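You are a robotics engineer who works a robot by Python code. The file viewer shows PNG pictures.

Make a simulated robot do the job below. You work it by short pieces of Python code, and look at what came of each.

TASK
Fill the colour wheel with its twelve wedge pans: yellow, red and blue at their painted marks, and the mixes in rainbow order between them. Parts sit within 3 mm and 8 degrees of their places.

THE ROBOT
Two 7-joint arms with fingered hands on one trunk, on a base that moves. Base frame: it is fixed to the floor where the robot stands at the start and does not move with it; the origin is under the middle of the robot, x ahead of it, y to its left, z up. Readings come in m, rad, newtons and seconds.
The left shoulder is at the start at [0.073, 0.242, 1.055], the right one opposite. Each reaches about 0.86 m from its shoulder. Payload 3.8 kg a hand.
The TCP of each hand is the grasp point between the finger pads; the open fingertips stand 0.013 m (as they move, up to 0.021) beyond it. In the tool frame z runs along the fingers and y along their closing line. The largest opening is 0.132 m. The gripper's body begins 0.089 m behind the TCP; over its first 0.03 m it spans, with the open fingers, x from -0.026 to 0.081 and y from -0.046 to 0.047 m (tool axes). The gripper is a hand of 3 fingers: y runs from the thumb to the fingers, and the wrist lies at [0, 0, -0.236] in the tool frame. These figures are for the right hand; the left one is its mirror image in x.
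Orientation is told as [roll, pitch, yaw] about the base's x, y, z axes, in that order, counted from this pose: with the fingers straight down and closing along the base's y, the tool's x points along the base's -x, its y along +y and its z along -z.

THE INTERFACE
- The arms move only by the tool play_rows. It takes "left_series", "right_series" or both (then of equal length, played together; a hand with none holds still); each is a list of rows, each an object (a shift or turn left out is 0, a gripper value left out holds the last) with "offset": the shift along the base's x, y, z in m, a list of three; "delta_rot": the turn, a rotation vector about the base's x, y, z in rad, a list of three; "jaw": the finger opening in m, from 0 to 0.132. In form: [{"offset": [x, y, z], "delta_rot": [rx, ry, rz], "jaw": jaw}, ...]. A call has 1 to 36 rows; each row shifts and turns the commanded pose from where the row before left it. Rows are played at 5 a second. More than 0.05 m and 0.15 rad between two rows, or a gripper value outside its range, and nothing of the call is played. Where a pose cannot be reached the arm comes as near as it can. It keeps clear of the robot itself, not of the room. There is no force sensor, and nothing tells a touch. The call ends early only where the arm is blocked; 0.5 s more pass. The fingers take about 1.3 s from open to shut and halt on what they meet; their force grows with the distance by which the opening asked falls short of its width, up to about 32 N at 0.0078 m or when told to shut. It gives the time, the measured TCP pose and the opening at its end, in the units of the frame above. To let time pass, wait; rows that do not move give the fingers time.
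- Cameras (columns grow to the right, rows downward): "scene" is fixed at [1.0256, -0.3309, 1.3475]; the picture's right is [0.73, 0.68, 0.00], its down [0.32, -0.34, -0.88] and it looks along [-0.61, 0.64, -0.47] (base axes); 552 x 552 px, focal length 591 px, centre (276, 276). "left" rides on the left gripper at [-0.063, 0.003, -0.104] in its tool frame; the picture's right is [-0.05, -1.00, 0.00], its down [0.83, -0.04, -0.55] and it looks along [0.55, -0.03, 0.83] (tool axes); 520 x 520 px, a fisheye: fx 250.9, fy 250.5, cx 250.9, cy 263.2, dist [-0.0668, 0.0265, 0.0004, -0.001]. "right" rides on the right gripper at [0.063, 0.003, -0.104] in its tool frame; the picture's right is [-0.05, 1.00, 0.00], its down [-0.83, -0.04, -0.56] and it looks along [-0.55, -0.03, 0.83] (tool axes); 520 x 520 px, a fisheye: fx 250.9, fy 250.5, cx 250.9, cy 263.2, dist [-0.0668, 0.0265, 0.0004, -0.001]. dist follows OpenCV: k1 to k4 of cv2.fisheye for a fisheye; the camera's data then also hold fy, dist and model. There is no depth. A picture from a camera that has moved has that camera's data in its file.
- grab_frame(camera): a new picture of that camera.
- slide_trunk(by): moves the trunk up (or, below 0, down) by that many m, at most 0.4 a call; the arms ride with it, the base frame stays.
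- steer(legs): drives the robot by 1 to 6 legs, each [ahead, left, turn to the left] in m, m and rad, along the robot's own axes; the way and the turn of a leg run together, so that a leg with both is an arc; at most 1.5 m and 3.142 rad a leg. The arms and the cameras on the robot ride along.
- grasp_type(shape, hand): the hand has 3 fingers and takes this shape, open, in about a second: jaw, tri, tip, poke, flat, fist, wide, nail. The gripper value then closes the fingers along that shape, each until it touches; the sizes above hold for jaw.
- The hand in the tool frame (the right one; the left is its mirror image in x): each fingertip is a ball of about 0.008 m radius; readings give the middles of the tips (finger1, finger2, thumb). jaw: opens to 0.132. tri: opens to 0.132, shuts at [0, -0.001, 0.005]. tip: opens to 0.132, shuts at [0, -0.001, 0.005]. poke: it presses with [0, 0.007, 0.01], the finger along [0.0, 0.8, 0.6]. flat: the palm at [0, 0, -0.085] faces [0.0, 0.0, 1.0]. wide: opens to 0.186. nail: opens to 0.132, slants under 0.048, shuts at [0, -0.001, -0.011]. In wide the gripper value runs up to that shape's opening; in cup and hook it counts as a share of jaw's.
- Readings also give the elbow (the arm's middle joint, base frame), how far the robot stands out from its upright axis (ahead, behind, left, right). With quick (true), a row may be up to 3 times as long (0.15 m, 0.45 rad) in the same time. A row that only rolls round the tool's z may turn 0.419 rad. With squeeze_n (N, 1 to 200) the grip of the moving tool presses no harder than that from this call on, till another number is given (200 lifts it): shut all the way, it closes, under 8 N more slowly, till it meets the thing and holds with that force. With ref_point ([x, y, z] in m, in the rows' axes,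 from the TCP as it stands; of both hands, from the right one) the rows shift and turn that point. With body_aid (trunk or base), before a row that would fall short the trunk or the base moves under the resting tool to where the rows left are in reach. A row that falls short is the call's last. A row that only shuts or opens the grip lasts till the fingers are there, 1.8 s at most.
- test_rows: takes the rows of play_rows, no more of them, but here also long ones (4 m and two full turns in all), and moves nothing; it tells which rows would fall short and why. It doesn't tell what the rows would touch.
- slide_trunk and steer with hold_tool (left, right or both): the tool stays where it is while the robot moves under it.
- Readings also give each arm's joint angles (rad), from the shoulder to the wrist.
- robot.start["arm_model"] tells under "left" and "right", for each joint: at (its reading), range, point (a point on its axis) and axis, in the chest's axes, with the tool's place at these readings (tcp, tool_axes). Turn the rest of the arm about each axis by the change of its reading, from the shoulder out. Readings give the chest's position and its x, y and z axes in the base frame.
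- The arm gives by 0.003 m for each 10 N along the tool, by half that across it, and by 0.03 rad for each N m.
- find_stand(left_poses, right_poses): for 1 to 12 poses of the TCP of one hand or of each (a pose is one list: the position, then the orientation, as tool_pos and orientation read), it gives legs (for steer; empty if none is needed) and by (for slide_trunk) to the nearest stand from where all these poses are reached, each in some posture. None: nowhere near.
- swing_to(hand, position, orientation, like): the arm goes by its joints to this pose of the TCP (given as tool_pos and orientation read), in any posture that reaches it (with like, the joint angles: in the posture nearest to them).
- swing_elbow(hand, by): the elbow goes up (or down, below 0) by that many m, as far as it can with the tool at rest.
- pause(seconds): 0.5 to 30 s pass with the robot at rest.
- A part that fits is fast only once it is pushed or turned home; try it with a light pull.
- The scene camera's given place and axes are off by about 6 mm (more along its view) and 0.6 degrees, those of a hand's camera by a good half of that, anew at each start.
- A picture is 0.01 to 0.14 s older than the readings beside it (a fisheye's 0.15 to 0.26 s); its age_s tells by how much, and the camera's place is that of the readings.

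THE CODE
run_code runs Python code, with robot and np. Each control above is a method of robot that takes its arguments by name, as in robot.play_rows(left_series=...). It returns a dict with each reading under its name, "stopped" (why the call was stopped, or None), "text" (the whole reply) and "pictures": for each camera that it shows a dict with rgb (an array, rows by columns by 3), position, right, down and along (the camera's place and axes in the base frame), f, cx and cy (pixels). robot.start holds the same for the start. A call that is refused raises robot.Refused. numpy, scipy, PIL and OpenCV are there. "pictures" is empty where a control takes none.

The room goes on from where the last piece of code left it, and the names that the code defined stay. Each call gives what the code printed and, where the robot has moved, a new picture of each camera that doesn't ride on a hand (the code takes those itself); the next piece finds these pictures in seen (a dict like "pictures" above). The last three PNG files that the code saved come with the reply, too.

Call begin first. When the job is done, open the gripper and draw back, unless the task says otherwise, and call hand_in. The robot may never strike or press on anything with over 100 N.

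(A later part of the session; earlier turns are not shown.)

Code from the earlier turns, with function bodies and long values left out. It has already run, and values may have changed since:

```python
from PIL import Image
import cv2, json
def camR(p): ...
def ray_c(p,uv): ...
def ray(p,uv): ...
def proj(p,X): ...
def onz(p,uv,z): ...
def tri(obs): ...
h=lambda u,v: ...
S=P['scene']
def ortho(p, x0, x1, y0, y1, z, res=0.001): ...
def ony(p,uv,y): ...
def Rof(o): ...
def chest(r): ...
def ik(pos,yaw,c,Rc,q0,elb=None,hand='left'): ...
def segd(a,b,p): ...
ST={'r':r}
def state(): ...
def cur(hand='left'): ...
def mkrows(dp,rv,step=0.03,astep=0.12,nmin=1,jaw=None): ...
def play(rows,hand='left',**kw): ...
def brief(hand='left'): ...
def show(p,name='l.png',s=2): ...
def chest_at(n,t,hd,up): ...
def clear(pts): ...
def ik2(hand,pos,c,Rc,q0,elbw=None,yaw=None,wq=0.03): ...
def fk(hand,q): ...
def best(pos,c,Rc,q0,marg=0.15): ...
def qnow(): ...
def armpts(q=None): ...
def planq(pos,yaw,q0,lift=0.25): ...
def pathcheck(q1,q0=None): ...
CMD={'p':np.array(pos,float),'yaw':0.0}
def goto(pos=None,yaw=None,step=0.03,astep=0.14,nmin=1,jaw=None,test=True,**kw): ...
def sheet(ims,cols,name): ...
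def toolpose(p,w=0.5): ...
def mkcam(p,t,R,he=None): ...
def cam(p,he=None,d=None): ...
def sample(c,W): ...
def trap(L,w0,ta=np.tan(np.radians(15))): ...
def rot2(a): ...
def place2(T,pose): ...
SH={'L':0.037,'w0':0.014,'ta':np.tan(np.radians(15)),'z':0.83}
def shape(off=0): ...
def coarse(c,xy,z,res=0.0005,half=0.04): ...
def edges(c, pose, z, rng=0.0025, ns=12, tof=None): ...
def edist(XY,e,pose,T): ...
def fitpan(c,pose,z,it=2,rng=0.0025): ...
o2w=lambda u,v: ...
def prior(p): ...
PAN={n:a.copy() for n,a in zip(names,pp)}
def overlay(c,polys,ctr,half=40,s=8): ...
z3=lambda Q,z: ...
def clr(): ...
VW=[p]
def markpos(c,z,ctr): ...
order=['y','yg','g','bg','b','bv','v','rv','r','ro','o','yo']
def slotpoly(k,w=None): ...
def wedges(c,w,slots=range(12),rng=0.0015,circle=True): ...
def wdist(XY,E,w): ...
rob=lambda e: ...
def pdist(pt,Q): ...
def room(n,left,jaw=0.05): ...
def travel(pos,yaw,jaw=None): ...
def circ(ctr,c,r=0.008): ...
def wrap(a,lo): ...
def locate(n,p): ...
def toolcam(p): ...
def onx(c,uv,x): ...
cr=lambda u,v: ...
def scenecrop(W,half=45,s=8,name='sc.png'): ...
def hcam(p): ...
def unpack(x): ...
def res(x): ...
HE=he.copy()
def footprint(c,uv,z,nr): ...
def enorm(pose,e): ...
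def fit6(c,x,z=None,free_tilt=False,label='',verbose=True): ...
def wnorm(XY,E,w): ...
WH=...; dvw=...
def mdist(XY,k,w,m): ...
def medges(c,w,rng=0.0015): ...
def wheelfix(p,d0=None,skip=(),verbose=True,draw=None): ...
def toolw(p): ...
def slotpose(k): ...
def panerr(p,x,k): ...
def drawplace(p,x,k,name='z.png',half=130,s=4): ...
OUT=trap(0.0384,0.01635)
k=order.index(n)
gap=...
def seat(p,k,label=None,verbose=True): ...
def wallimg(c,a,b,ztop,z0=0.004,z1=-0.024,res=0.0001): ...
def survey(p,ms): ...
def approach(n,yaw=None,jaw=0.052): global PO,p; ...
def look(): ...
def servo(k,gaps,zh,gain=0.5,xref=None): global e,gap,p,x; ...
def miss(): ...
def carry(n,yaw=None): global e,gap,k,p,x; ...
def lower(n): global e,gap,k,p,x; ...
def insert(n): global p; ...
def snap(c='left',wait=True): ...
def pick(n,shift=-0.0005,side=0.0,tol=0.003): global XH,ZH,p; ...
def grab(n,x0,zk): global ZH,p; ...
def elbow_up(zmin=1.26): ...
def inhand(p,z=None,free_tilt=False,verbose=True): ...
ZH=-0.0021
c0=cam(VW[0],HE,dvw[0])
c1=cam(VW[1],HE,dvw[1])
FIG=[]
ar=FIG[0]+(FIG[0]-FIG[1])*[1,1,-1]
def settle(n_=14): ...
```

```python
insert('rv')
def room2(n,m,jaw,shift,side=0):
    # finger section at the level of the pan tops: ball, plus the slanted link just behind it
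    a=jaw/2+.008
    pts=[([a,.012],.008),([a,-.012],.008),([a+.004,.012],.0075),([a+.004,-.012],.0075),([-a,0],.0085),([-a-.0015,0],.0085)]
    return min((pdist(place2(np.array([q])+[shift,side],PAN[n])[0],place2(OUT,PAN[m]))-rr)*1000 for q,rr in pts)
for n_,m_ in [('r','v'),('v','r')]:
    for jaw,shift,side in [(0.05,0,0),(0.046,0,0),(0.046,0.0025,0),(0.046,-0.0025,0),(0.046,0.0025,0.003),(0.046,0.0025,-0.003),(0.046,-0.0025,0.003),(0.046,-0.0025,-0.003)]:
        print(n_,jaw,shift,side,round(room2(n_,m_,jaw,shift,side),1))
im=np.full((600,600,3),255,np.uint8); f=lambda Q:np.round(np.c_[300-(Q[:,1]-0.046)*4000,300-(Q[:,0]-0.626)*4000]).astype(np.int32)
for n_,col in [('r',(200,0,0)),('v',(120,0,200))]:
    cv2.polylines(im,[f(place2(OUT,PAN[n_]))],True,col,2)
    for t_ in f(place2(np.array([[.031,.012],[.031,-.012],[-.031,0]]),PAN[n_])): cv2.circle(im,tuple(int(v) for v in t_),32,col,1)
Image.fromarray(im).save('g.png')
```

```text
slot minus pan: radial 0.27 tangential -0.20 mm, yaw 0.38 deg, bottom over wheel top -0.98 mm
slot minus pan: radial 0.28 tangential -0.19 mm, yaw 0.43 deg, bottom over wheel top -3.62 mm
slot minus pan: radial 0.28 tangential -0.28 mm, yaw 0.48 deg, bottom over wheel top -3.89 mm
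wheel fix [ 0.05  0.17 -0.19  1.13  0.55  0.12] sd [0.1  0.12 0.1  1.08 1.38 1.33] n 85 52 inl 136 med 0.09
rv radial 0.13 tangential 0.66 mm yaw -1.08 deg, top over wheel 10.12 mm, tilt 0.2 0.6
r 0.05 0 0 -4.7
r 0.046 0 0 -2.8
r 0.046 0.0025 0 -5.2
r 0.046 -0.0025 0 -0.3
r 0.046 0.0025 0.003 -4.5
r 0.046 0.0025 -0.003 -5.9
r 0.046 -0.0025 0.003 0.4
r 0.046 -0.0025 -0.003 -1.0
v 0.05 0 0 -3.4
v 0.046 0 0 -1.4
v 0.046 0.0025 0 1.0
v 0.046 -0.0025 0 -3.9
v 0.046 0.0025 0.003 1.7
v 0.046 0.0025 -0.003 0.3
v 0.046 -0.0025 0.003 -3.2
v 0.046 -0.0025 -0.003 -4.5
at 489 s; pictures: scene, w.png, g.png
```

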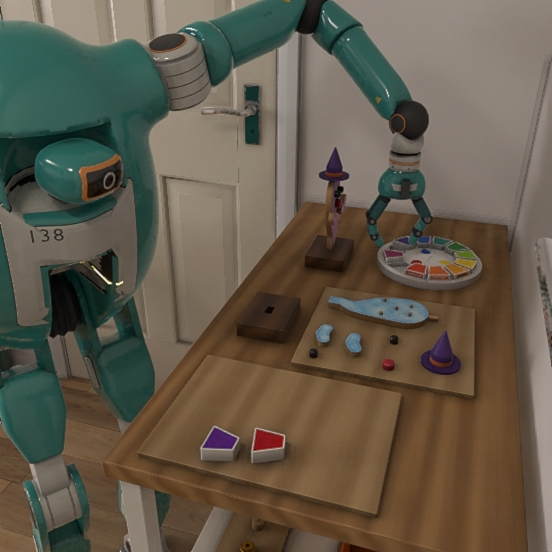

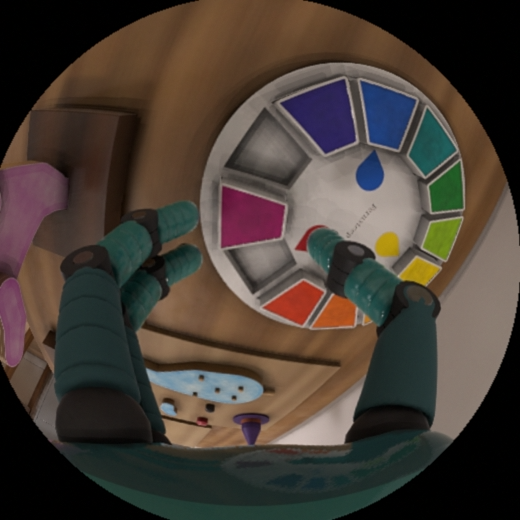

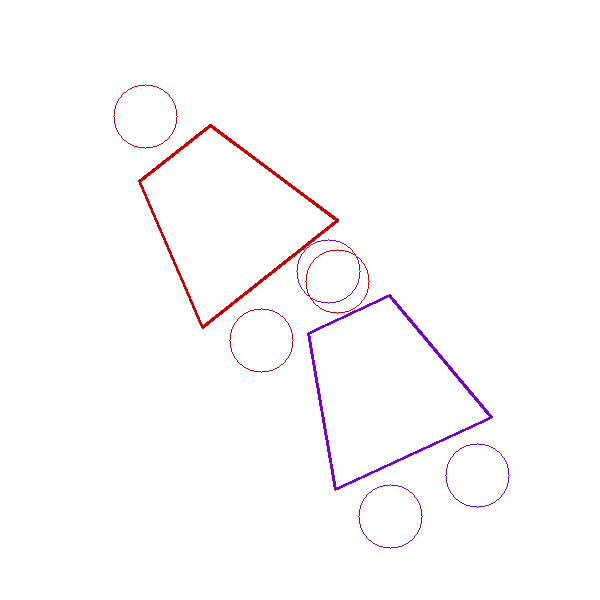

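```python
an=PAN['r'][2]+np.radians(105); nrm=np.array([np.cos(an),np.sin(an)]); fc=place2(np.array([[0,0.01635]]),PAN['r'])[0]
ctr0=fc+nrm*(0.015-0.053); yw=an-np.pi/2; print(ctr0,yw)
tips=lambda c_:place2(np.array([[.053,.012],[.053,-.012],[-.053,0]]),[c_[0],c_[1],an])
print('room to violet',[round(min(pdist(t_,place2(OUT,PAN['v'])) for t_ in tips(ctr0-nrm*s_))*1000-8,1) for s_ in np.linspace(0,.057,6)])
newr=PAN['r']-np.r_[nrm*0.05,0]; old=PAN['r'].copy(); PAN['r']=newr; print('after',room2('r','v',0.052,0),room2('v','r',0.052,0)); PAN['r']=old
travel(np.r_[ctr0,0.868],yw,jaw=0.09); brief(); p=snap(); show(p); survey(p,['r','v']); print(ST['r']['left_fingertips'])
```

```text
[0.6273 0.0753] -2.2110503807783464
room to violet [np.float64(28.8), np.float64(23.0), np.float64(17.5), np.float64(12.2), np.float64(11.1), np.float64(16.0)]
after 16.157628766909816 31.590018708686564
t 497.5 pos [0.6277, 0.0762, 0.868] ori [0.002, -0.004, -2.2] w 0.0858 q [1.728, 0.716, -1.655, 1.511, -1.452, 1.208, -2.475] elb [0.5256, 0.3356, 1.2053] chest [0.1193, 0.0836, 1.1738]
others (mm off): r:1.1 v:0.7
[[-0.0122, 0.0528, 0.0051], [0.012, 0.0524, 0.0054], [0.0004, -0.0536, 0.0042]]
at 498 s; pictures: scene, l.png
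```

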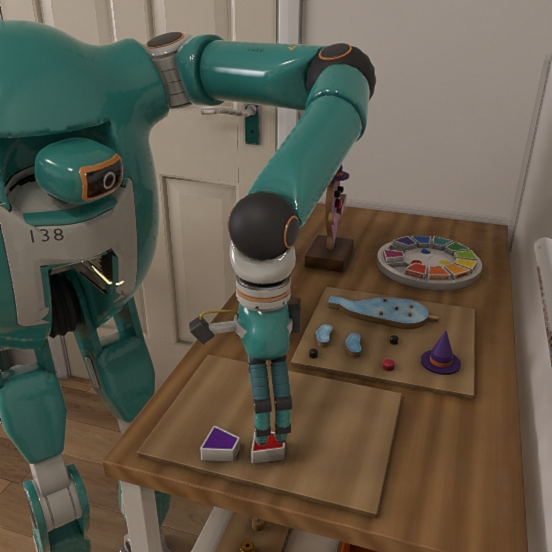

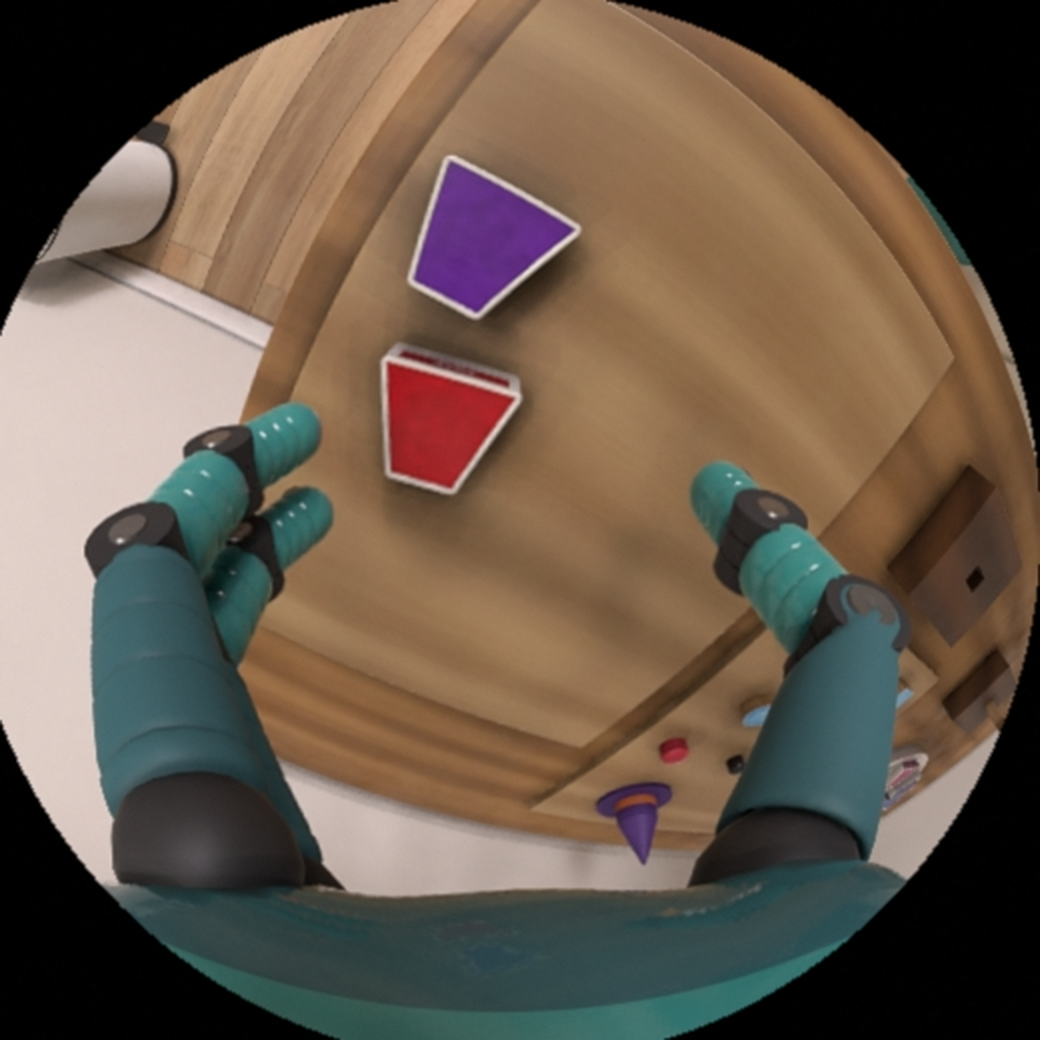

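```python
goto(np.r_[ctr0,0.8265],step=0.008); goto(np.r_[ctr0-nrm*0.057,0.8265],step=0.003)
goto(CMD['p']+np.r_[nrm*0.006,0],step=0.003); goto(np.r_[CMD['p'][:2],0.868],step=0.01)
p=snap(); show(p); c=cam(p); o=coarse(c,newr[:2],SH['z']); print(o)
x_=fit6(c,np.r_[o[0],SH['z'],0,0],z=SH['z']); PAN['r']=x_[:3].copy(); survey(p,['v']); print(room2('r','v',0.052,0),room2('v','r',0.052,0))
```

```text
(array([ 0.6071,  0.0931, -2.4609]), np.float64(0.9835351089588378), np.float64(0.00102425), array([172.1406,  41.753 ,  44.1959], dtype=float32))
 x,y 607.23 93.23 mm  yaw -140.31 deg  z 827.03 mm  tilt -0.0 -0.0 deg  n 84  med 0.07 px  db 0.24
others (mm off): v:0.6
13.510713702528514 29.960402067648413
at 506 s; pictures: scene, l.png
```

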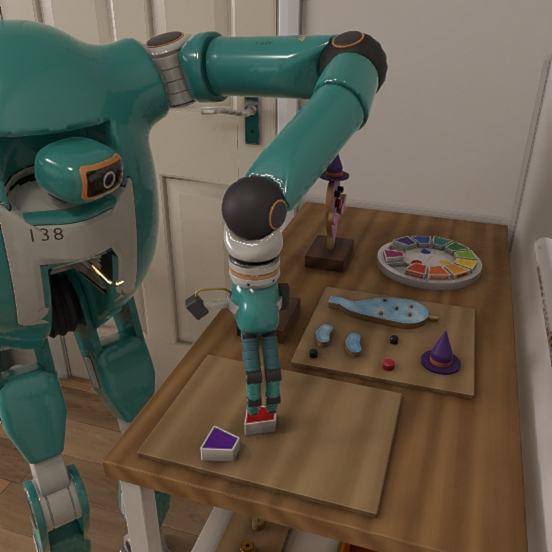

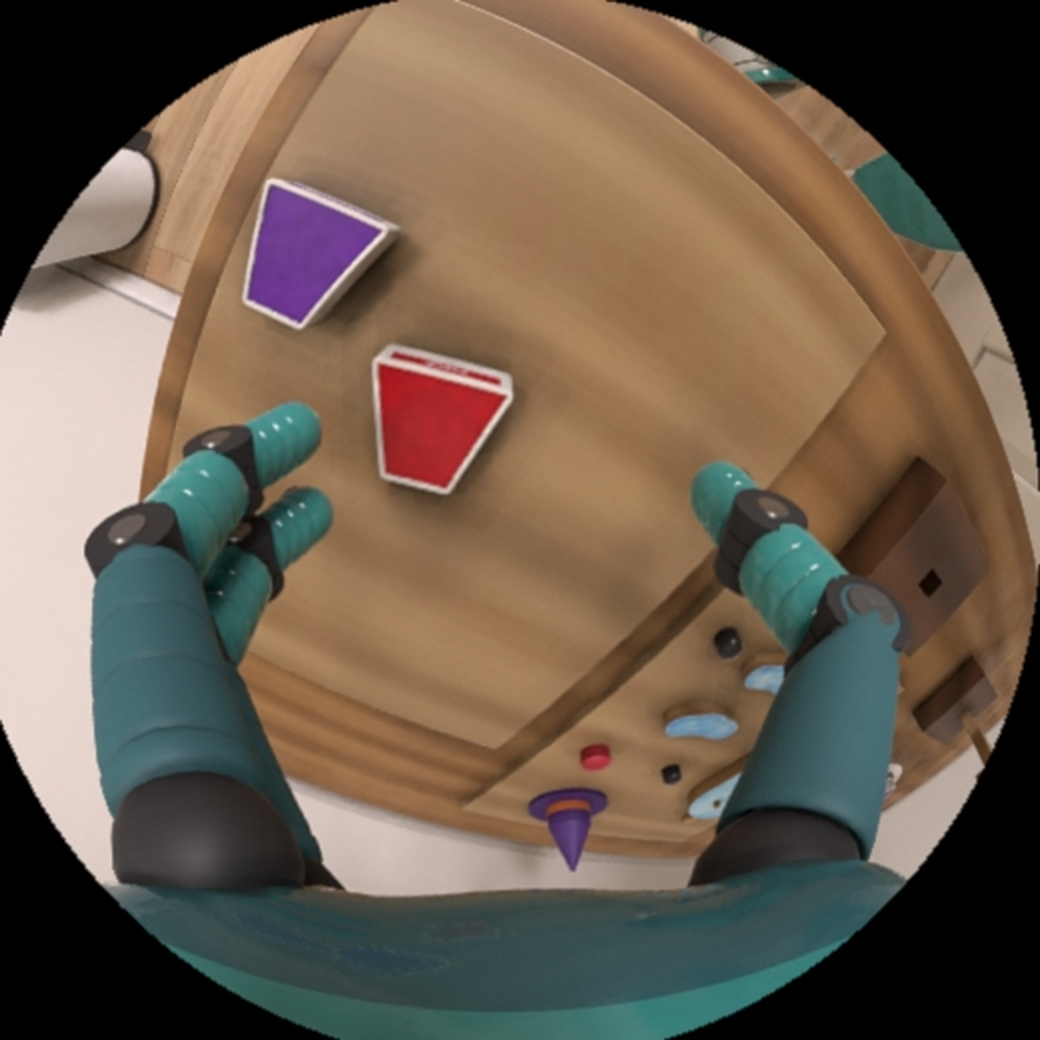

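```python
approach('v'); pick('v'); elbow_up(1.28); carry('v'); settle(); look(); brief()
```

```text
t 513.9 pos [0.6062, 0.0249, 0.8676] ori [0.0, -0.004, 2.014] w 0.0517 q [1.939, 0.546, -1.92, 1.466, -1.223, 1.026, 1.78] elb [0.5167, 0.2694, 1.2492] chest [0.1182, 0.0834, 1.1733]
v off by [-0.1 -0.2 -2.2] colour [113.  75. 137.] room (np.float64(30.0), 'r')
others (mm off): r:0.6
above: x,y 0.37 -0.46 z -18.37 (readings -17.55)
in hand x,y -0.47 -0.16 mm  yaw -0.65 deg  z -2.75 mm  tilt 0.0 0.0 deg  n 74  med 0.11 px  db 0.00
in hand x,y 0.15 -0.60 mm  yaw -1.07 deg  z -1.68 mm  tilt -0.0 0.0 deg  n 56  med 0.07 px  db 0.00
in hand x,y -0.36 0.75 mm  yaw -0.73 deg  z -4.28 mm  tilt -0.9 2.1 deg  n 56  med 0.06 px  db 0.00
width 0.0364 z by readings -2.52, used -2.08
t 526.5 pos [0.4485, 0.6641, 0.8975] ori [-0.001, -0.003, 1.791] w 0.0351 q [1.922, 2.264, -2.218, 1.773, -1.431, 1.159, 0.188] elb [0.1727, 0.6276, 1.2484] chest [0.1173, 0.0839, 1.175]
clear 0.163
clear 0.146
wheel fix [-0.31  0.27 -0.26 -0.16 -0.67  0.98] sd [0.09 0.14 0.12 1.07 1.34 1.42] n 64 44 inl 108 med 0.08
in hand x,y -0.57 -0.21 mm  yaw -0.77 deg  z -2.08 mm  tilt -0.0 0.0 deg  n 74  med 0.08 px  db 0.03
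slot minus pan: radial 2.04 tangential 1.20 mm, yaw -0.05 deg, bottom over wheel top 23.66 mm
slot minus pan: radial 1.15 tangential 0.29 mm, yaw -0.66 deg, bottom over wheel top 13.69 mm
slot minus pan: radial -0.70 tangential 0.59 mm, yaw 0.05 deg, bottom over wheel top 7.09 mm
slot minus pan: radial -0.32 tangential 0.01 mm, yaw -0.08 deg, bottom over wheel top 4.54 mm
slot minus pan: radial 0.59 tangential -0.29 mm, yaw 0.09 deg, bottom over wheel top 1.24 mm
slot minus pan: radial 0.55 tangential -0.30 mm, yaw 0.15 deg, bottom over wheel top 2.09 mm
slot minus pan: radial -0.00 tangential 0.60 mm, yaw -0.04 deg, bottom over wheel top 1.01 mm
slot minus pan: radial -0.12 tangential 0.46 mm, yaw 0.17 deg, bottom over wheel top 1.05 mm
slot minus pan: radial -0.16 tangential 0.56 mm, yaw 0.28 deg, bottom over wheel top 1.04 mm
slot minus pan: radial 0.39 tangential -0.40 mm, yaw 0.21 deg, bottom over wheel top 0.94 mm
slot minus pan: radial -0.50 tangential 0.13 mm, yaw 0.25 deg, bottom over wheel top 1.57 mm
slot minus pan: radial 0.03 tangential -0.78 mm, yaw 0.18 deg, bottom over wheel top 0.44 mm
slot minus pan: radial -0.50 tangential 0.11 mm, yaw 0.24 deg, bottom over wheel top 1.42 mm
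clear 0.136 miss 0.58
slot minus pan: radial 0.65 tangential 0.22 mm, yaw 0.25 deg, bottom over wheel top 1.18 mm
slot minus pan: radial 0.67 tangential 0.24 mm, yaw 0.22 deg, bottom over wheel top 1.27 mm
slot minus pan: radial -0.21 tangential -0.31 mm, yaw 0.25 deg, bottom over wheel top 1.15 mm
miss 0.43
t 545.2 pos [0.4474, 0.6624, 0.8368] ori [-0.001, -0.004, 1.782] w 0.0338 q [1.51, 2.077, -2.138, 1.749, -1.274, 0.805, 0.155] elb [0.2292, 0.6196, 1.2737] chest [0.117, 0.0843, 1.174]
at 545 s; pictures: scene, l.png, z2.png
```

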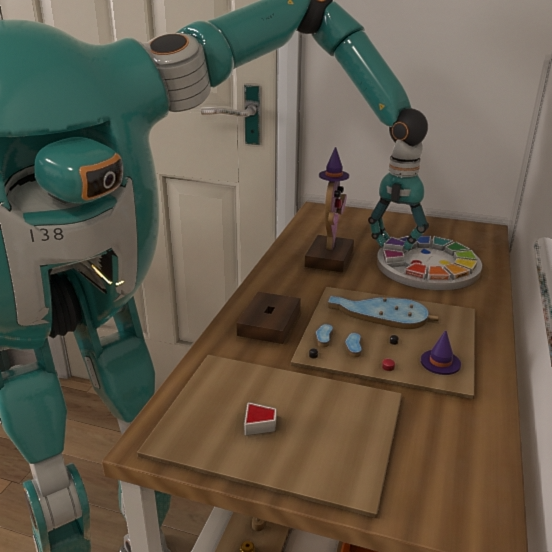

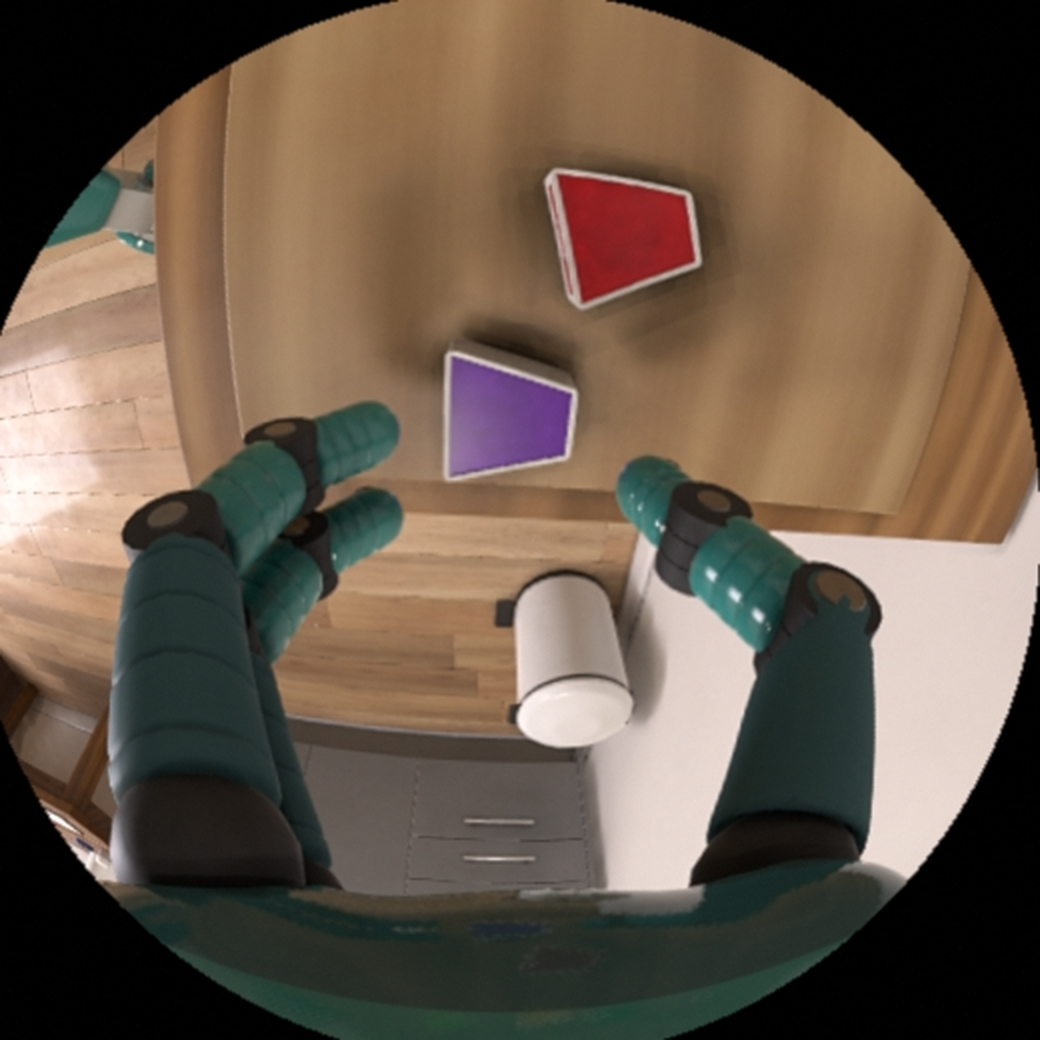

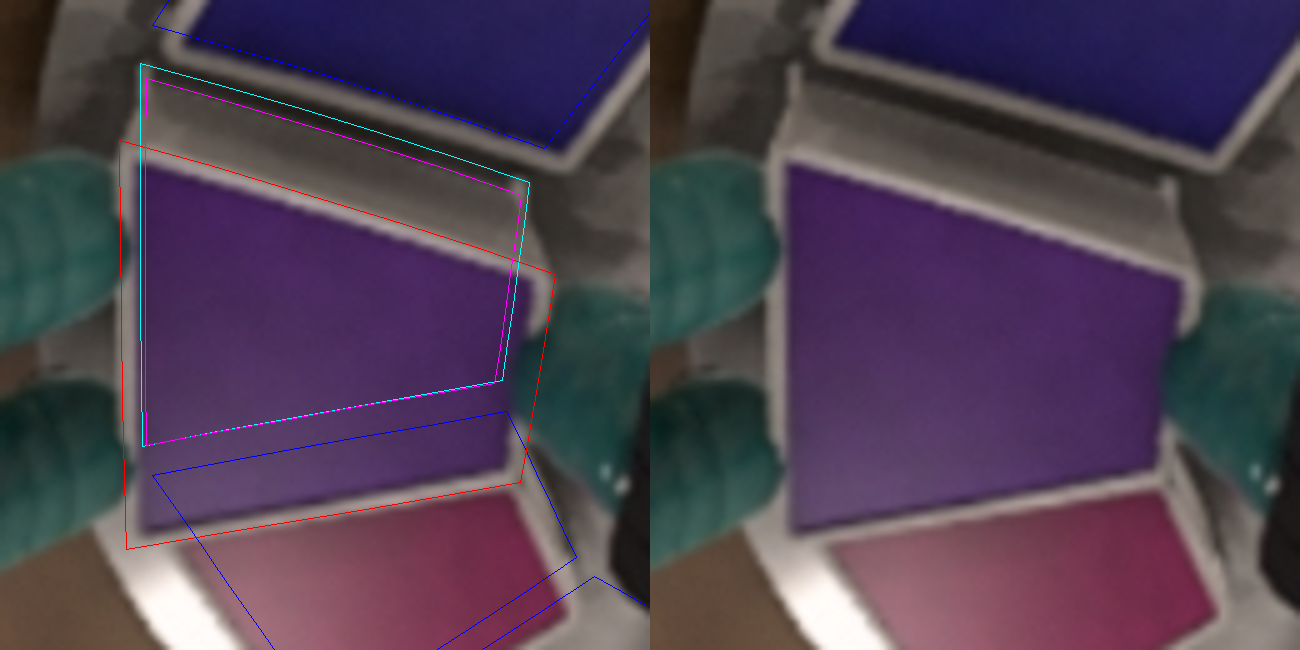

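```python
insert('v'); approach('r')
```

```text
slot minus pan: radial -0.95 tangential -0.29 mm, yaw 0.64 deg, bottom over wheel top 0.03 mm
slot minus pan: radial -0.33 tangential 0.73 mm, yaw 0.59 deg, bottom over wheel top -4.49 mm
slot minus pan: radial -0.41 tangential 0.65 mm, yaw 0.77 deg, bottom over wheel top -6.45 mm
wheel fix [ 0.1  -0.11 -0.16  0.44 -0.99 -1.61] sd [0.1  0.15 0.12 1.1  1.43 1.69] n 70 42 inl 112 med 0.10
v radial 0.26 tangential -0.22 mm yaw -0.37 deg, top over wheel 10.53 mm, tilt 0.2 0.8
t 557.5 pos [0.607, 0.0922, 0.8663] ori [0.003, -0.001, 2.268] w 0.0521 q [1.754, 0.777, -1.71, 1.639, -1.457, 1.161, 2.056] elb [0.5196, 0.3547, 1.2187] chest [0.1174, 0.084, 1.1737]
r off by [-1.2  0.5 -2.5] colour [158.  49.  50.] room None
others (mm off):
at 558 s; pictures: scene, w.png, l.png
```

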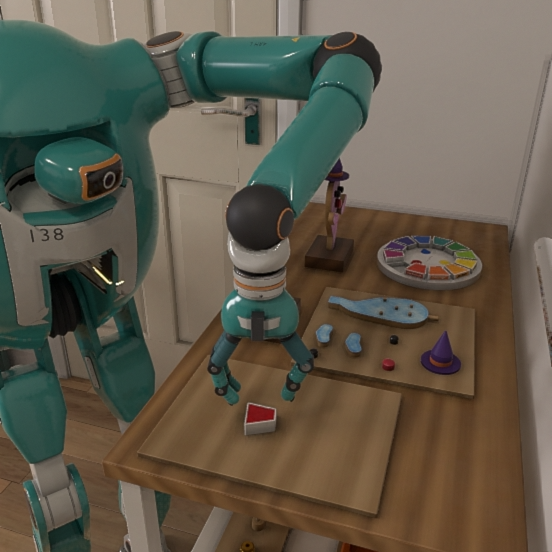

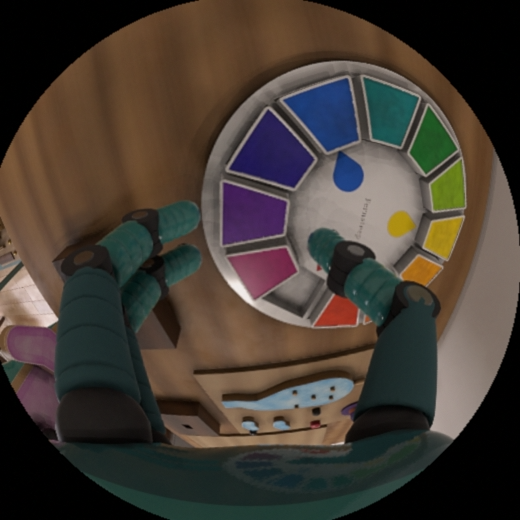

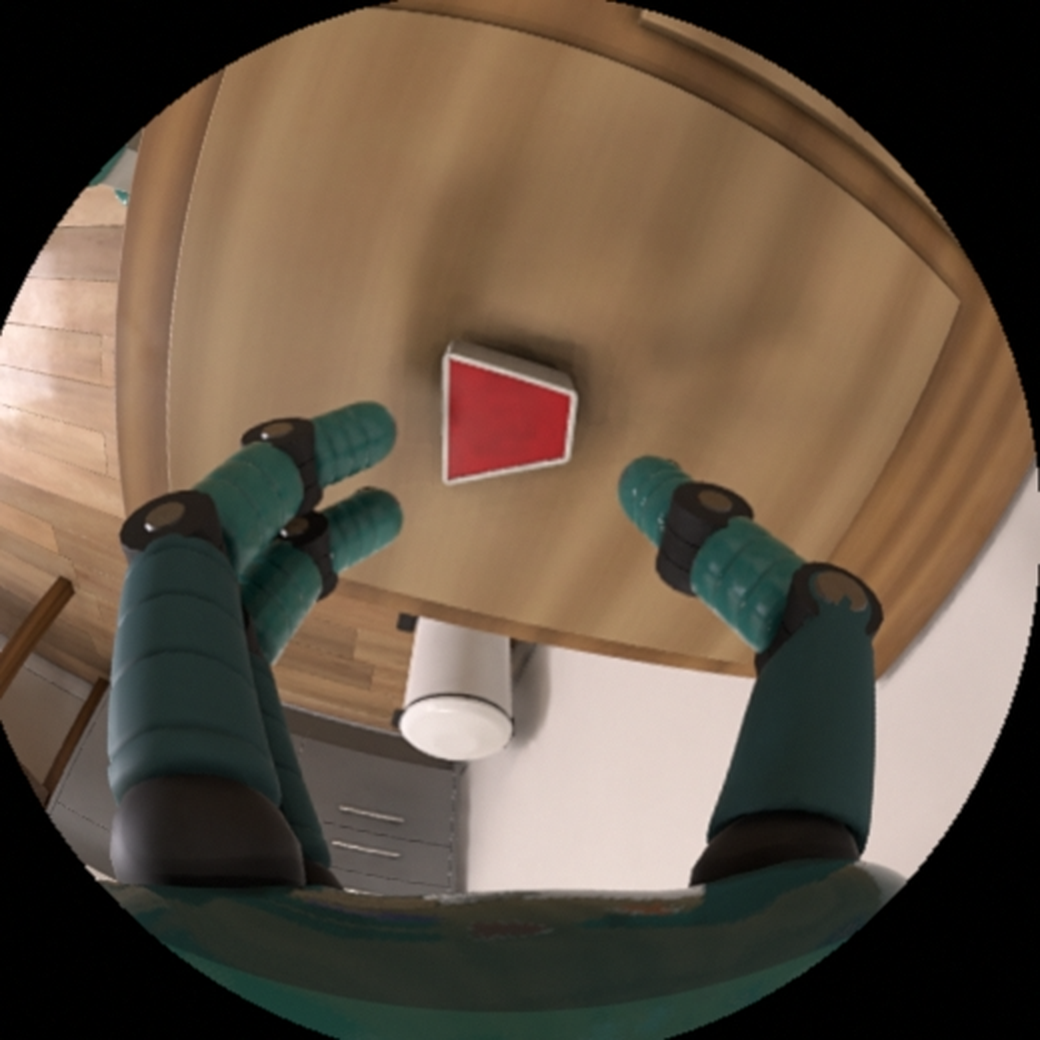

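```python
pick('r'); elbow_up(1.28); carry('r'); settle(); look(); brief(); scenecrop([0.44,0.6,0.92],half=90,s=5);
```

```text
above: x,y -0.07 -0.11 z -21.14 (readings -20.68)
in hand x,y 1.97 -0.10 mm  yaw -0.44 deg  z -1.57 mm  tilt 0.0 0.0 deg  n 84  med 0.09 px  db 0.00
in hand x,y 0.58 0.37 mm  yaw -1.68 deg  z -1.71 mm  tilt 0.0 0.0 deg  n 84  med 0.08 px  db 0.00
in hand x,y 0.64 0.59 mm  yaw -1.51 deg  z -2.15 mm  tilt -0.5 1.0 deg  n 84  med 0.06 px  db 0.00
width 0.0347 z by readings -1.68, used -1.76
elbow 1.2349 -> 1.2841 None [1.99, 0.764, -1.96, 1.656, -1.229, 1.014, 1.986]
t 571.4 pos [0.4948, 0.6095, 0.8992] ori [-0.004, 0.002, 2.831] w 0.0347 q [1.878, 2.11, -2.166, 1.834, -1.41, 1.11, 1.419] elb [0.2234, 0.6225, 1.2613] chest [0.1176, 0.0834, 1.1727]
clear 0.156
clear 0.138
wheel fix [-0.28  0.99 -0.18  1.38  0.96 -0.26] sd [0.14 0.1  0.12 1.31 1.33 1.57] n 54 52 inl 105 med 0.09
in hand x,y 0.38 0.55 mm  yaw -1.63 deg  z -1.76 mm  tilt 0.0 0.0 deg  n 80  med 0.06 px  db -0.04
slot minus pan: radial -0.41 tangential -0.15 mm, yaw 1.29 deg, bottom over wheel top 22.95 mm
slot minus pan: radial -0.02 tangential 0.34 mm, yaw 0.27 deg, bottom over wheel top 12.56 mm
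slot minus pan: radial -0.45 tangential -0.58 mm, yaw 0.22 deg, bottom over wheel top 7.74 mm
slot minus pan: radial -0.58 tangential -0.67 mm, yaw 0.23 deg, bottom over wheel top 3.85 mm
slot minus pan: radial -0.27 tangential -0.25 mm, yaw 0.21 deg, bottom over wheel top 2.26 mm
clear 0.129 miss 0.38
miss 0.38
t 578.0 pos [0.4965, 0.6101, 0.8379] ori [-0.003, 0.001, 2.848] w 0.0347 q [1.648, 1.969, -2.175, 1.789, -1.358, 0.852, 1.436] elb [0.2666, 0.6155, 1.2639] chest [0.1179, 0.0833, 1.1727]
at 578 s; pictures: scene, z2.png, sc.png
```

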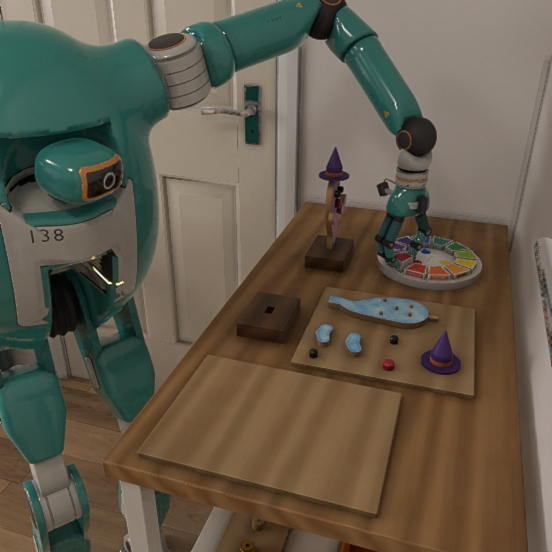

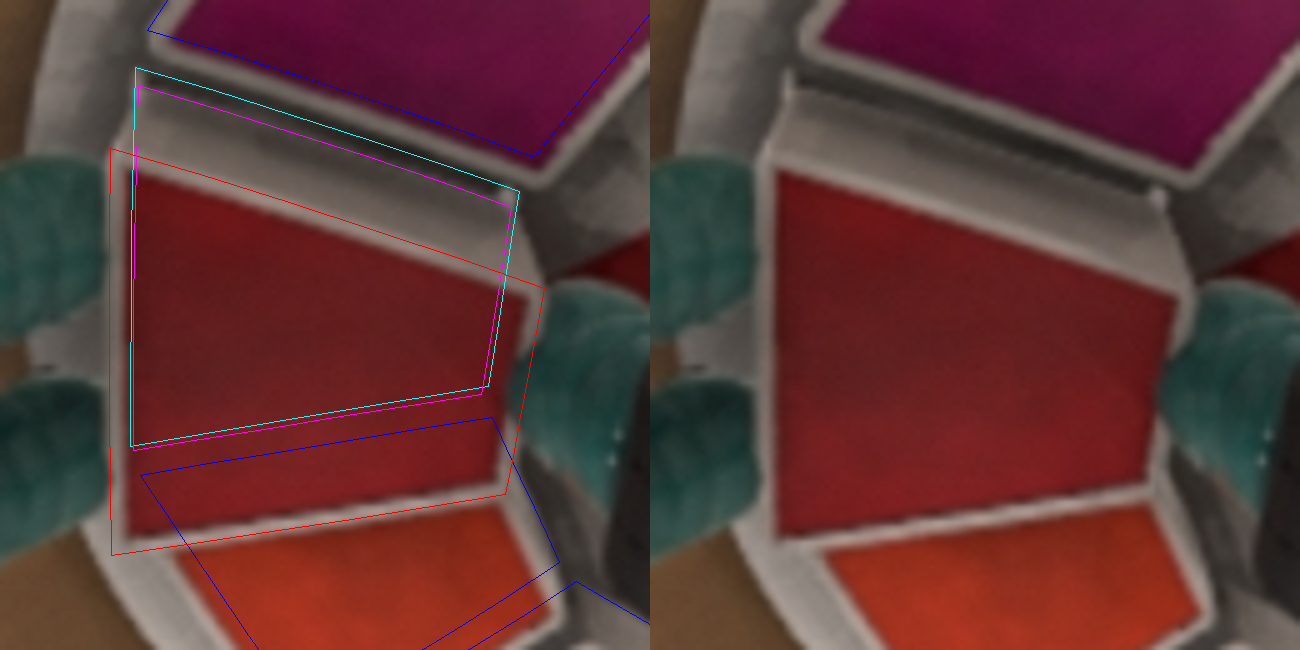

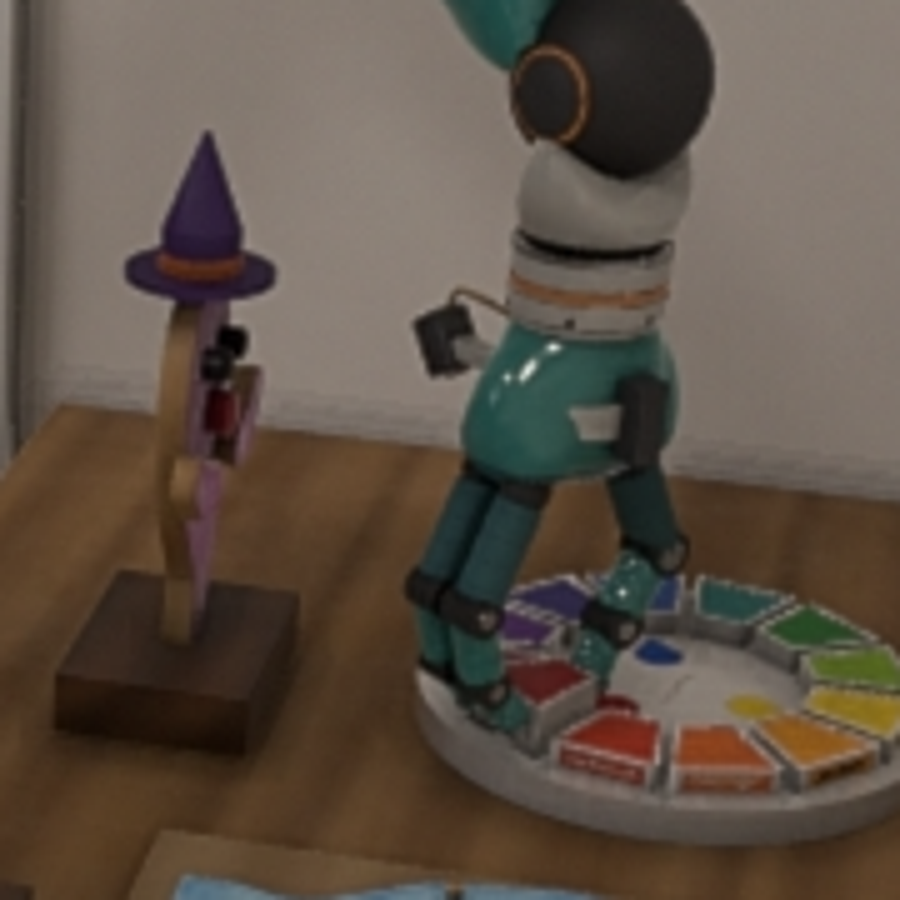

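```python
insert('r')
goto(np.r_[CMD['p'][:2],0.90],step=0.015); goto([0.53,0.67,0.90],2.5); goto(None,None,jaw=0.13,nmin=4)
VF=[]
for pos,yw in [([0.535,0.66,0.885],2.5),([0.52,0.66,0.885],1.2),([0.505,0.68,0.885],-0.3)]:
    goto(pos,yw); q=snap(); wheelfix(q); VF.append(q); print('clear',clr())
    if clr()<0.13: break
for kk in range(12):
    o=[seat(q,kk,verbose=False) for q in VF]; o=[a for a in o if a is not None]
    print('%-3s'%order[kk],len(o),'rad/tan mm, yaw deg, top mm, tilts:',np.round(np.mean(o,0),2),'tops',np.round([a[3] for a in o],1))
q=VF[-1]; Image.fromarray(ortho(cam(q,HE,q['d']),WH['x']-.12,WH['x']+.12,WH['y']-.12,WH['y']+.12,WH['z']+.0105,0.00028)).save('f.png')
```

```text
slot minus pan: radial 0.17 tangential 0.60 mm, yaw 0.16 deg, bottom over wheel top -1.09 mm
slot minus pan: radial 0.42 tangential -0.16 mm, yaw 0.06 deg, bottom over wheel top -3.20 mm
slot minus pan: radial 0.10 tangential -0.28 mm, yaw -0.03 deg, bottom over wheel top -6.28 mm
wheel fix [ 0.47 -0.53 -0.47  1.08  0.11 -0.6 ] sd [0.14 0.1  0.12 1.33 1.4  1.65] n 56 44 inl 100 med 0.08
r radial -0.13 tangential 0.30 mm yaw -0.66 deg, top over wheel 10.34 mm, tilt 0.1 0.2
wheel fix [0.3  0.9  0.88 0.37 0.19 0.8 ] sd [0.11 0.11 0.07 1.03 1.02 1.28] n 90 66 inl 156 med 0.09
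clear 0.181
wheel fix [ 0.13  0.27 -0.34 -0.85  0.78 -0.91] sd [0.12 0.11 0.07 1.1  1.13 1.32] n 81 66 inl 147 med 0.09
clear 0.178
wheel fix [-0.39 -0.17 -0.3   0.13  0.21 -0.92] sd [0.12 0.11 0.07 1.13 1.13 1.31] n 75 66 inl 140 med 0.08
clear 0.181
y   3 rad/tan mm, yaw deg, top mm, tilts: [ 0.26 -0.14  0.43 11.99 -0.22 -0.14] tops [11.9 12.1 11.9]
yg  3 rad/tan mm, yaw deg, top mm, tilts: [ 0.04  0.18 -0.18 12.   -0.01 -0.06] tops [12.  11.9 12.1]
g   3 rad/tan mm, yaw deg, top mm, tilts: [ 0.   -0.05 -0.93 11.66  0.16  0.2 ] tops [11.7 11.6 11.7]
bg  3 rad/tan mm, yaw deg, top mm, tilts: [ 0.67 -0.64 -0.04 10.69  0.54 -0.08] tops [10.7 10.7 10.7]
b   3 rad/tan mm, yaw deg, top mm, tilts: [-0.42 -0.23  0.41 11.01  0.42 -0.29] tops [10.8 10.9 11.3]
bv  3 rad/tan mm, yaw deg, top mm, tilts: [-0.34 -0.05  1.51 11.41  0.53 -0.26] tops [11.2 11.3 11.8]
v   3 rad/tan mm, yaw deg, top mm, tilts: [ 0.05 -0.32 -0.07 11.39  0.31 -0.05] tops [11.2 11.2 11.8]
rv  3 rad/tan mm, yaw deg, top mm, tilts: [ 0.11  0.38 -1.22 11.11  0.42  0.16] tops [10.7 11.6 11. ]
r   3 rad/tan mm, yaw deg, top mm, tilts: [-0.19  0.09 -0.73 11.26  0.33 -0.04] tops [12.  10.4 11.3]
ro  3 rad/tan mm, yaw deg, top mm, tilts: [-0.79  0.25 -0.08 12.58  0.63  0.59] tops [11.8 14.4 11.6]
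o   3 rad/tan mm, yaw deg, top mm, tilts: [-0.18 -0.34  0.08 12.09  0.79 -0.37] tops [12.2 12.3 11.8]
yo  3 rad/tan mm, yaw deg, top mm, tilts: [ 0.18  0.03  0.12 12.35  0.29  0.04] tops [12.7 12.3 12. ]
at 596 s; pictures: scene, w.png, f.png
```

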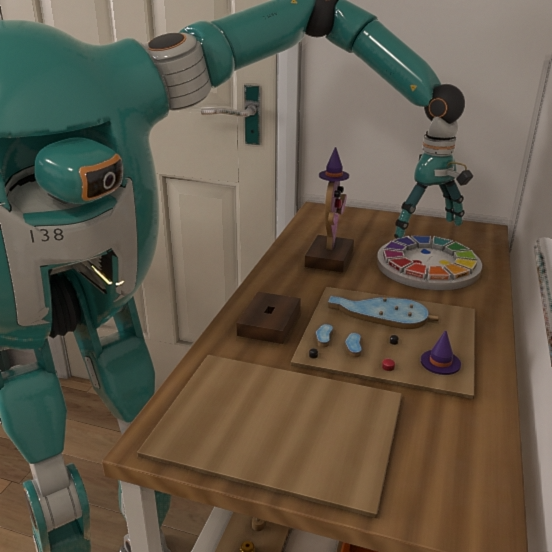

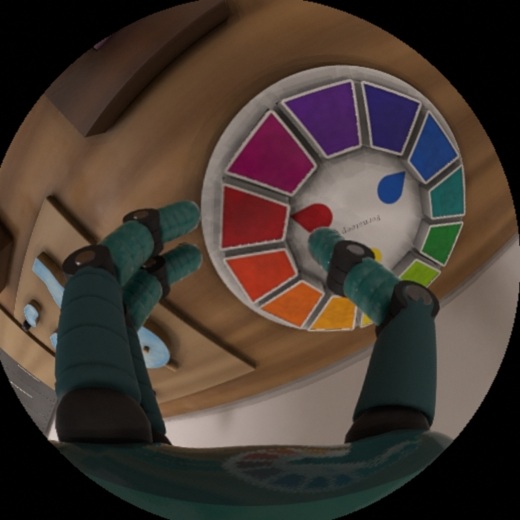

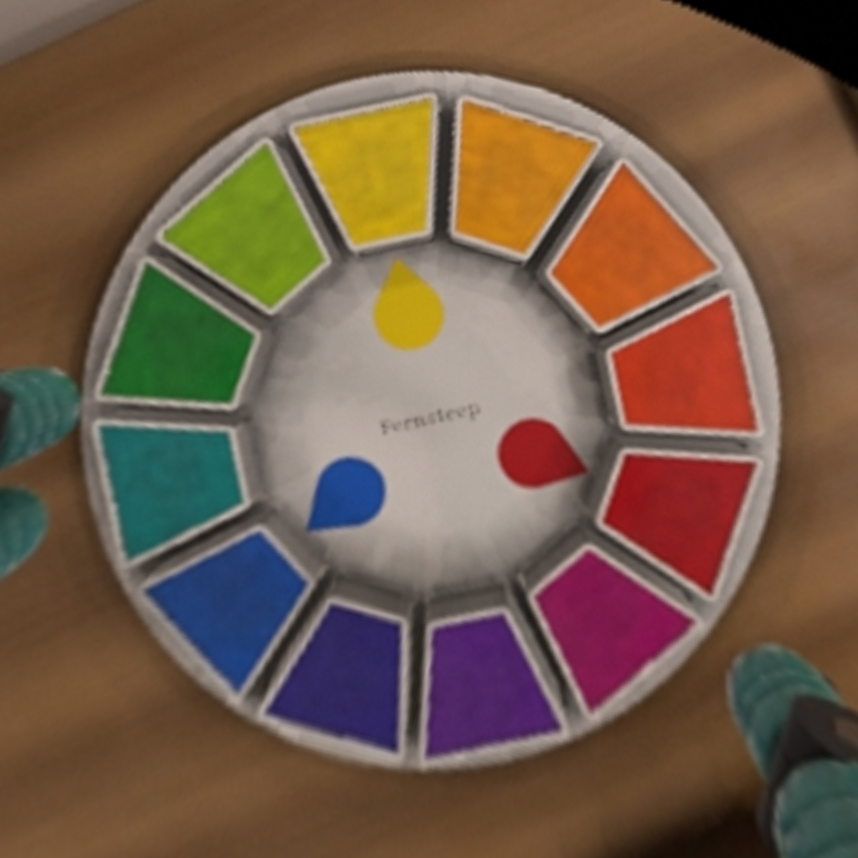

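```python
cs=[cam(q,HE,q['d']) for q in VF]; zt=WH['z']+0.011
for kk in range(12):
    obs=[]
    for c in cs:
        x_=fit6(c,np.r_[slotpose(kk),zt,0,0],z=zt,verbose=False); obs.append((c,proj(c,np.r_[x_[:2],zt])))
    X,er=tri(obs); print('%-3s top over wheel %.2f mm, off slot centre %.2f mm'%(order[kk],(X[2]-WH['z'])*1e3,np.linalg.norm(X[:2]-slotpose(kk)[:2])*1e3))
goto(np.r_[CMD['p'][:2],0.97],0.0); goto([0.585,0.56,0.99]); goto([0.58,0.35,1.03]); goto([0.50,0.22,1.10]); brief(); print(clr())
robot.pause(seconds=2)
sc=robot.grab_frame(camera='scene')['pictures']['scene']
Image.fromarray(np.hstack([S['rgb'][130:530,120:540],sc['rgb'][130:530,120:540]])).resize((1512,720),Image.BICUBIC).save('cmp.png')
scenecrop(np.r_[WH['x'],WH['y'],0.82],half=62);
```

```text
y   top over wheel 10.92 mm, off slot centre 0.70 mm
yg  top over wheel 10.89 mm, off slot centre 0.46 mm
g   top over wheel 10.85 mm, off slot centre 0.29 mm
bg  top over wheel 10.97 mm, off slot centre 0.87 mm
b   top over wheel 11.16 mm, off slot centre 0.51 mm
bv  top over wheel 10.98 mm, off slot centre 0.09 mm
v   top over wheel 11.01 mm, off slot centre 0.43 mm
rv  top over wheel 10.80 mm, off slot centre 0.51 mm
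r   top over wheel 10.33 mm, off slot centre 0.29 mm
ro  top over wheel 10.70 mm, off slot centre 0.31 mm
o   top over wheel 10.72 mm, off slot centre 0.69 mm
yo  top over wheel 10.86 mm, off slot centre 0.88 mm
t 602.7 pos [0.5009, 0.2199, 1.0993] ori [-0.002, -0.001, 0.008] w 0.1294 q [2.1, 1.384, -1.517, 2.161, -1.093, 1.511, -0.208] elb [0.4098, 0.5049, 1.3386] chest [0.1149, 0.0837, 1.1775]
0.271
at 605 s; pictures: scene, cmp.png, sc.png
```

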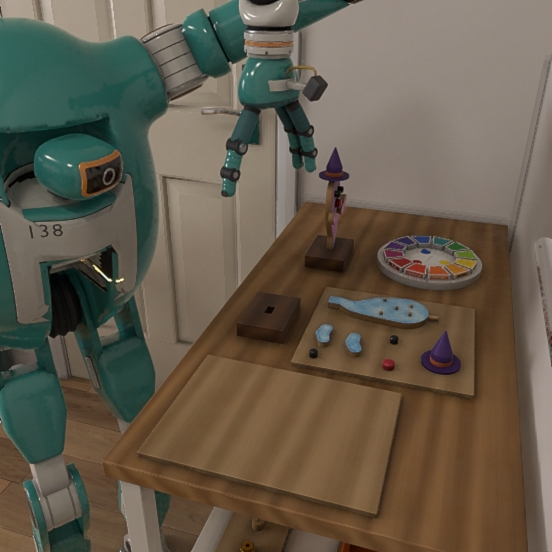

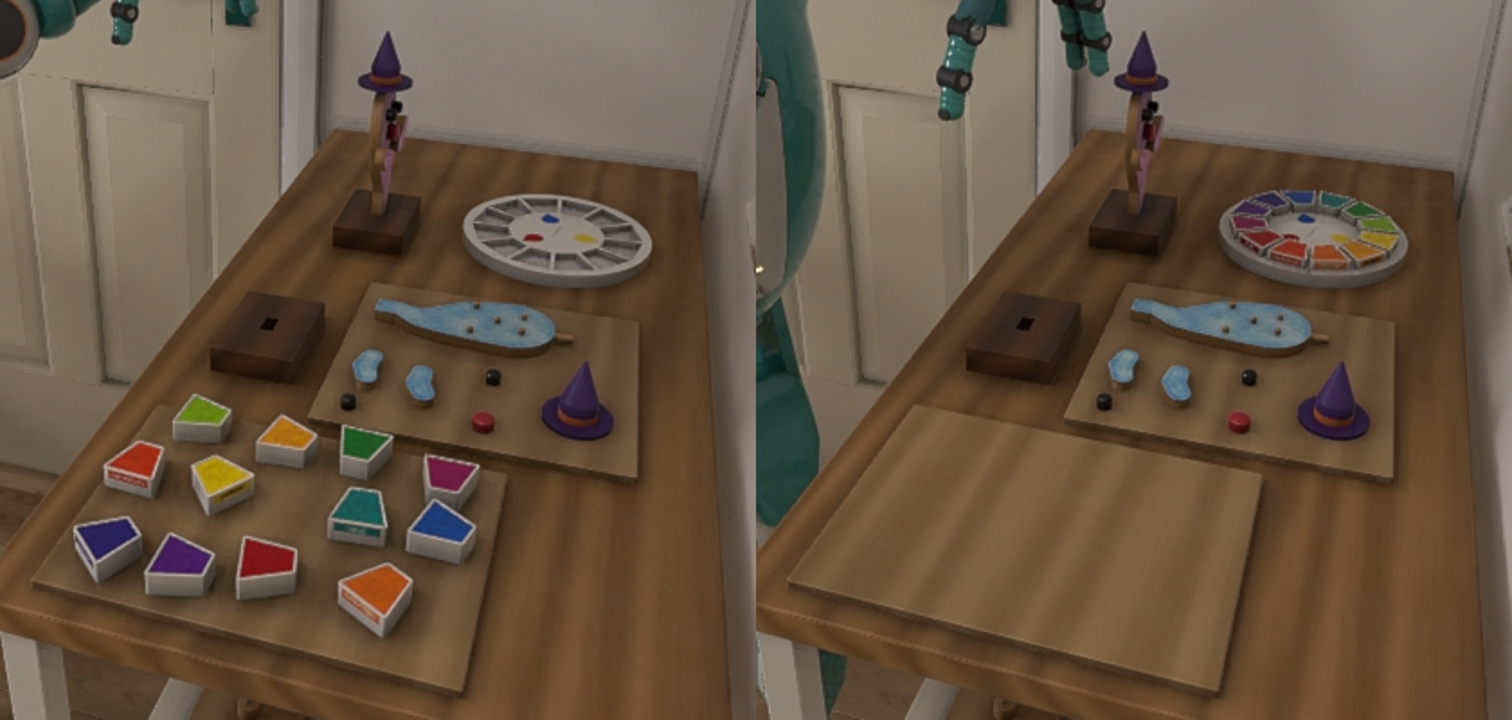

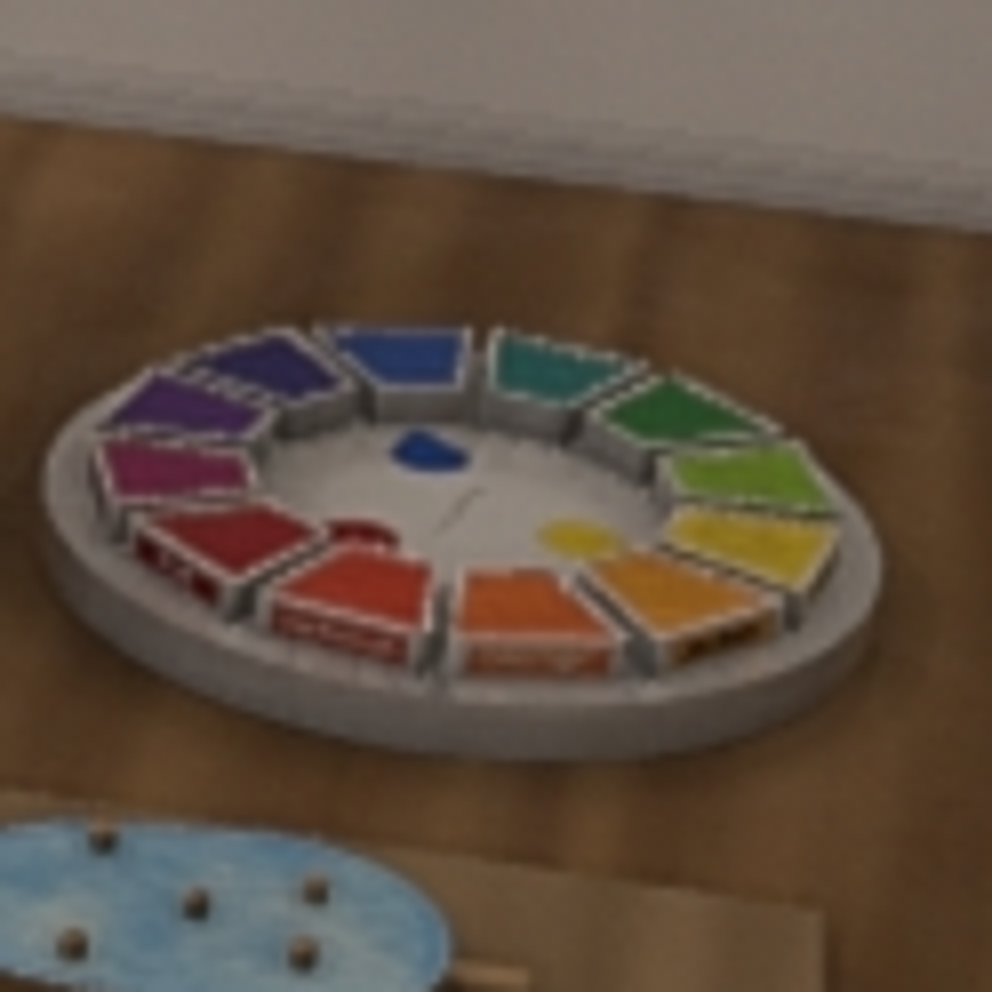

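Request:
hand_in()

```text
Handed in.
```

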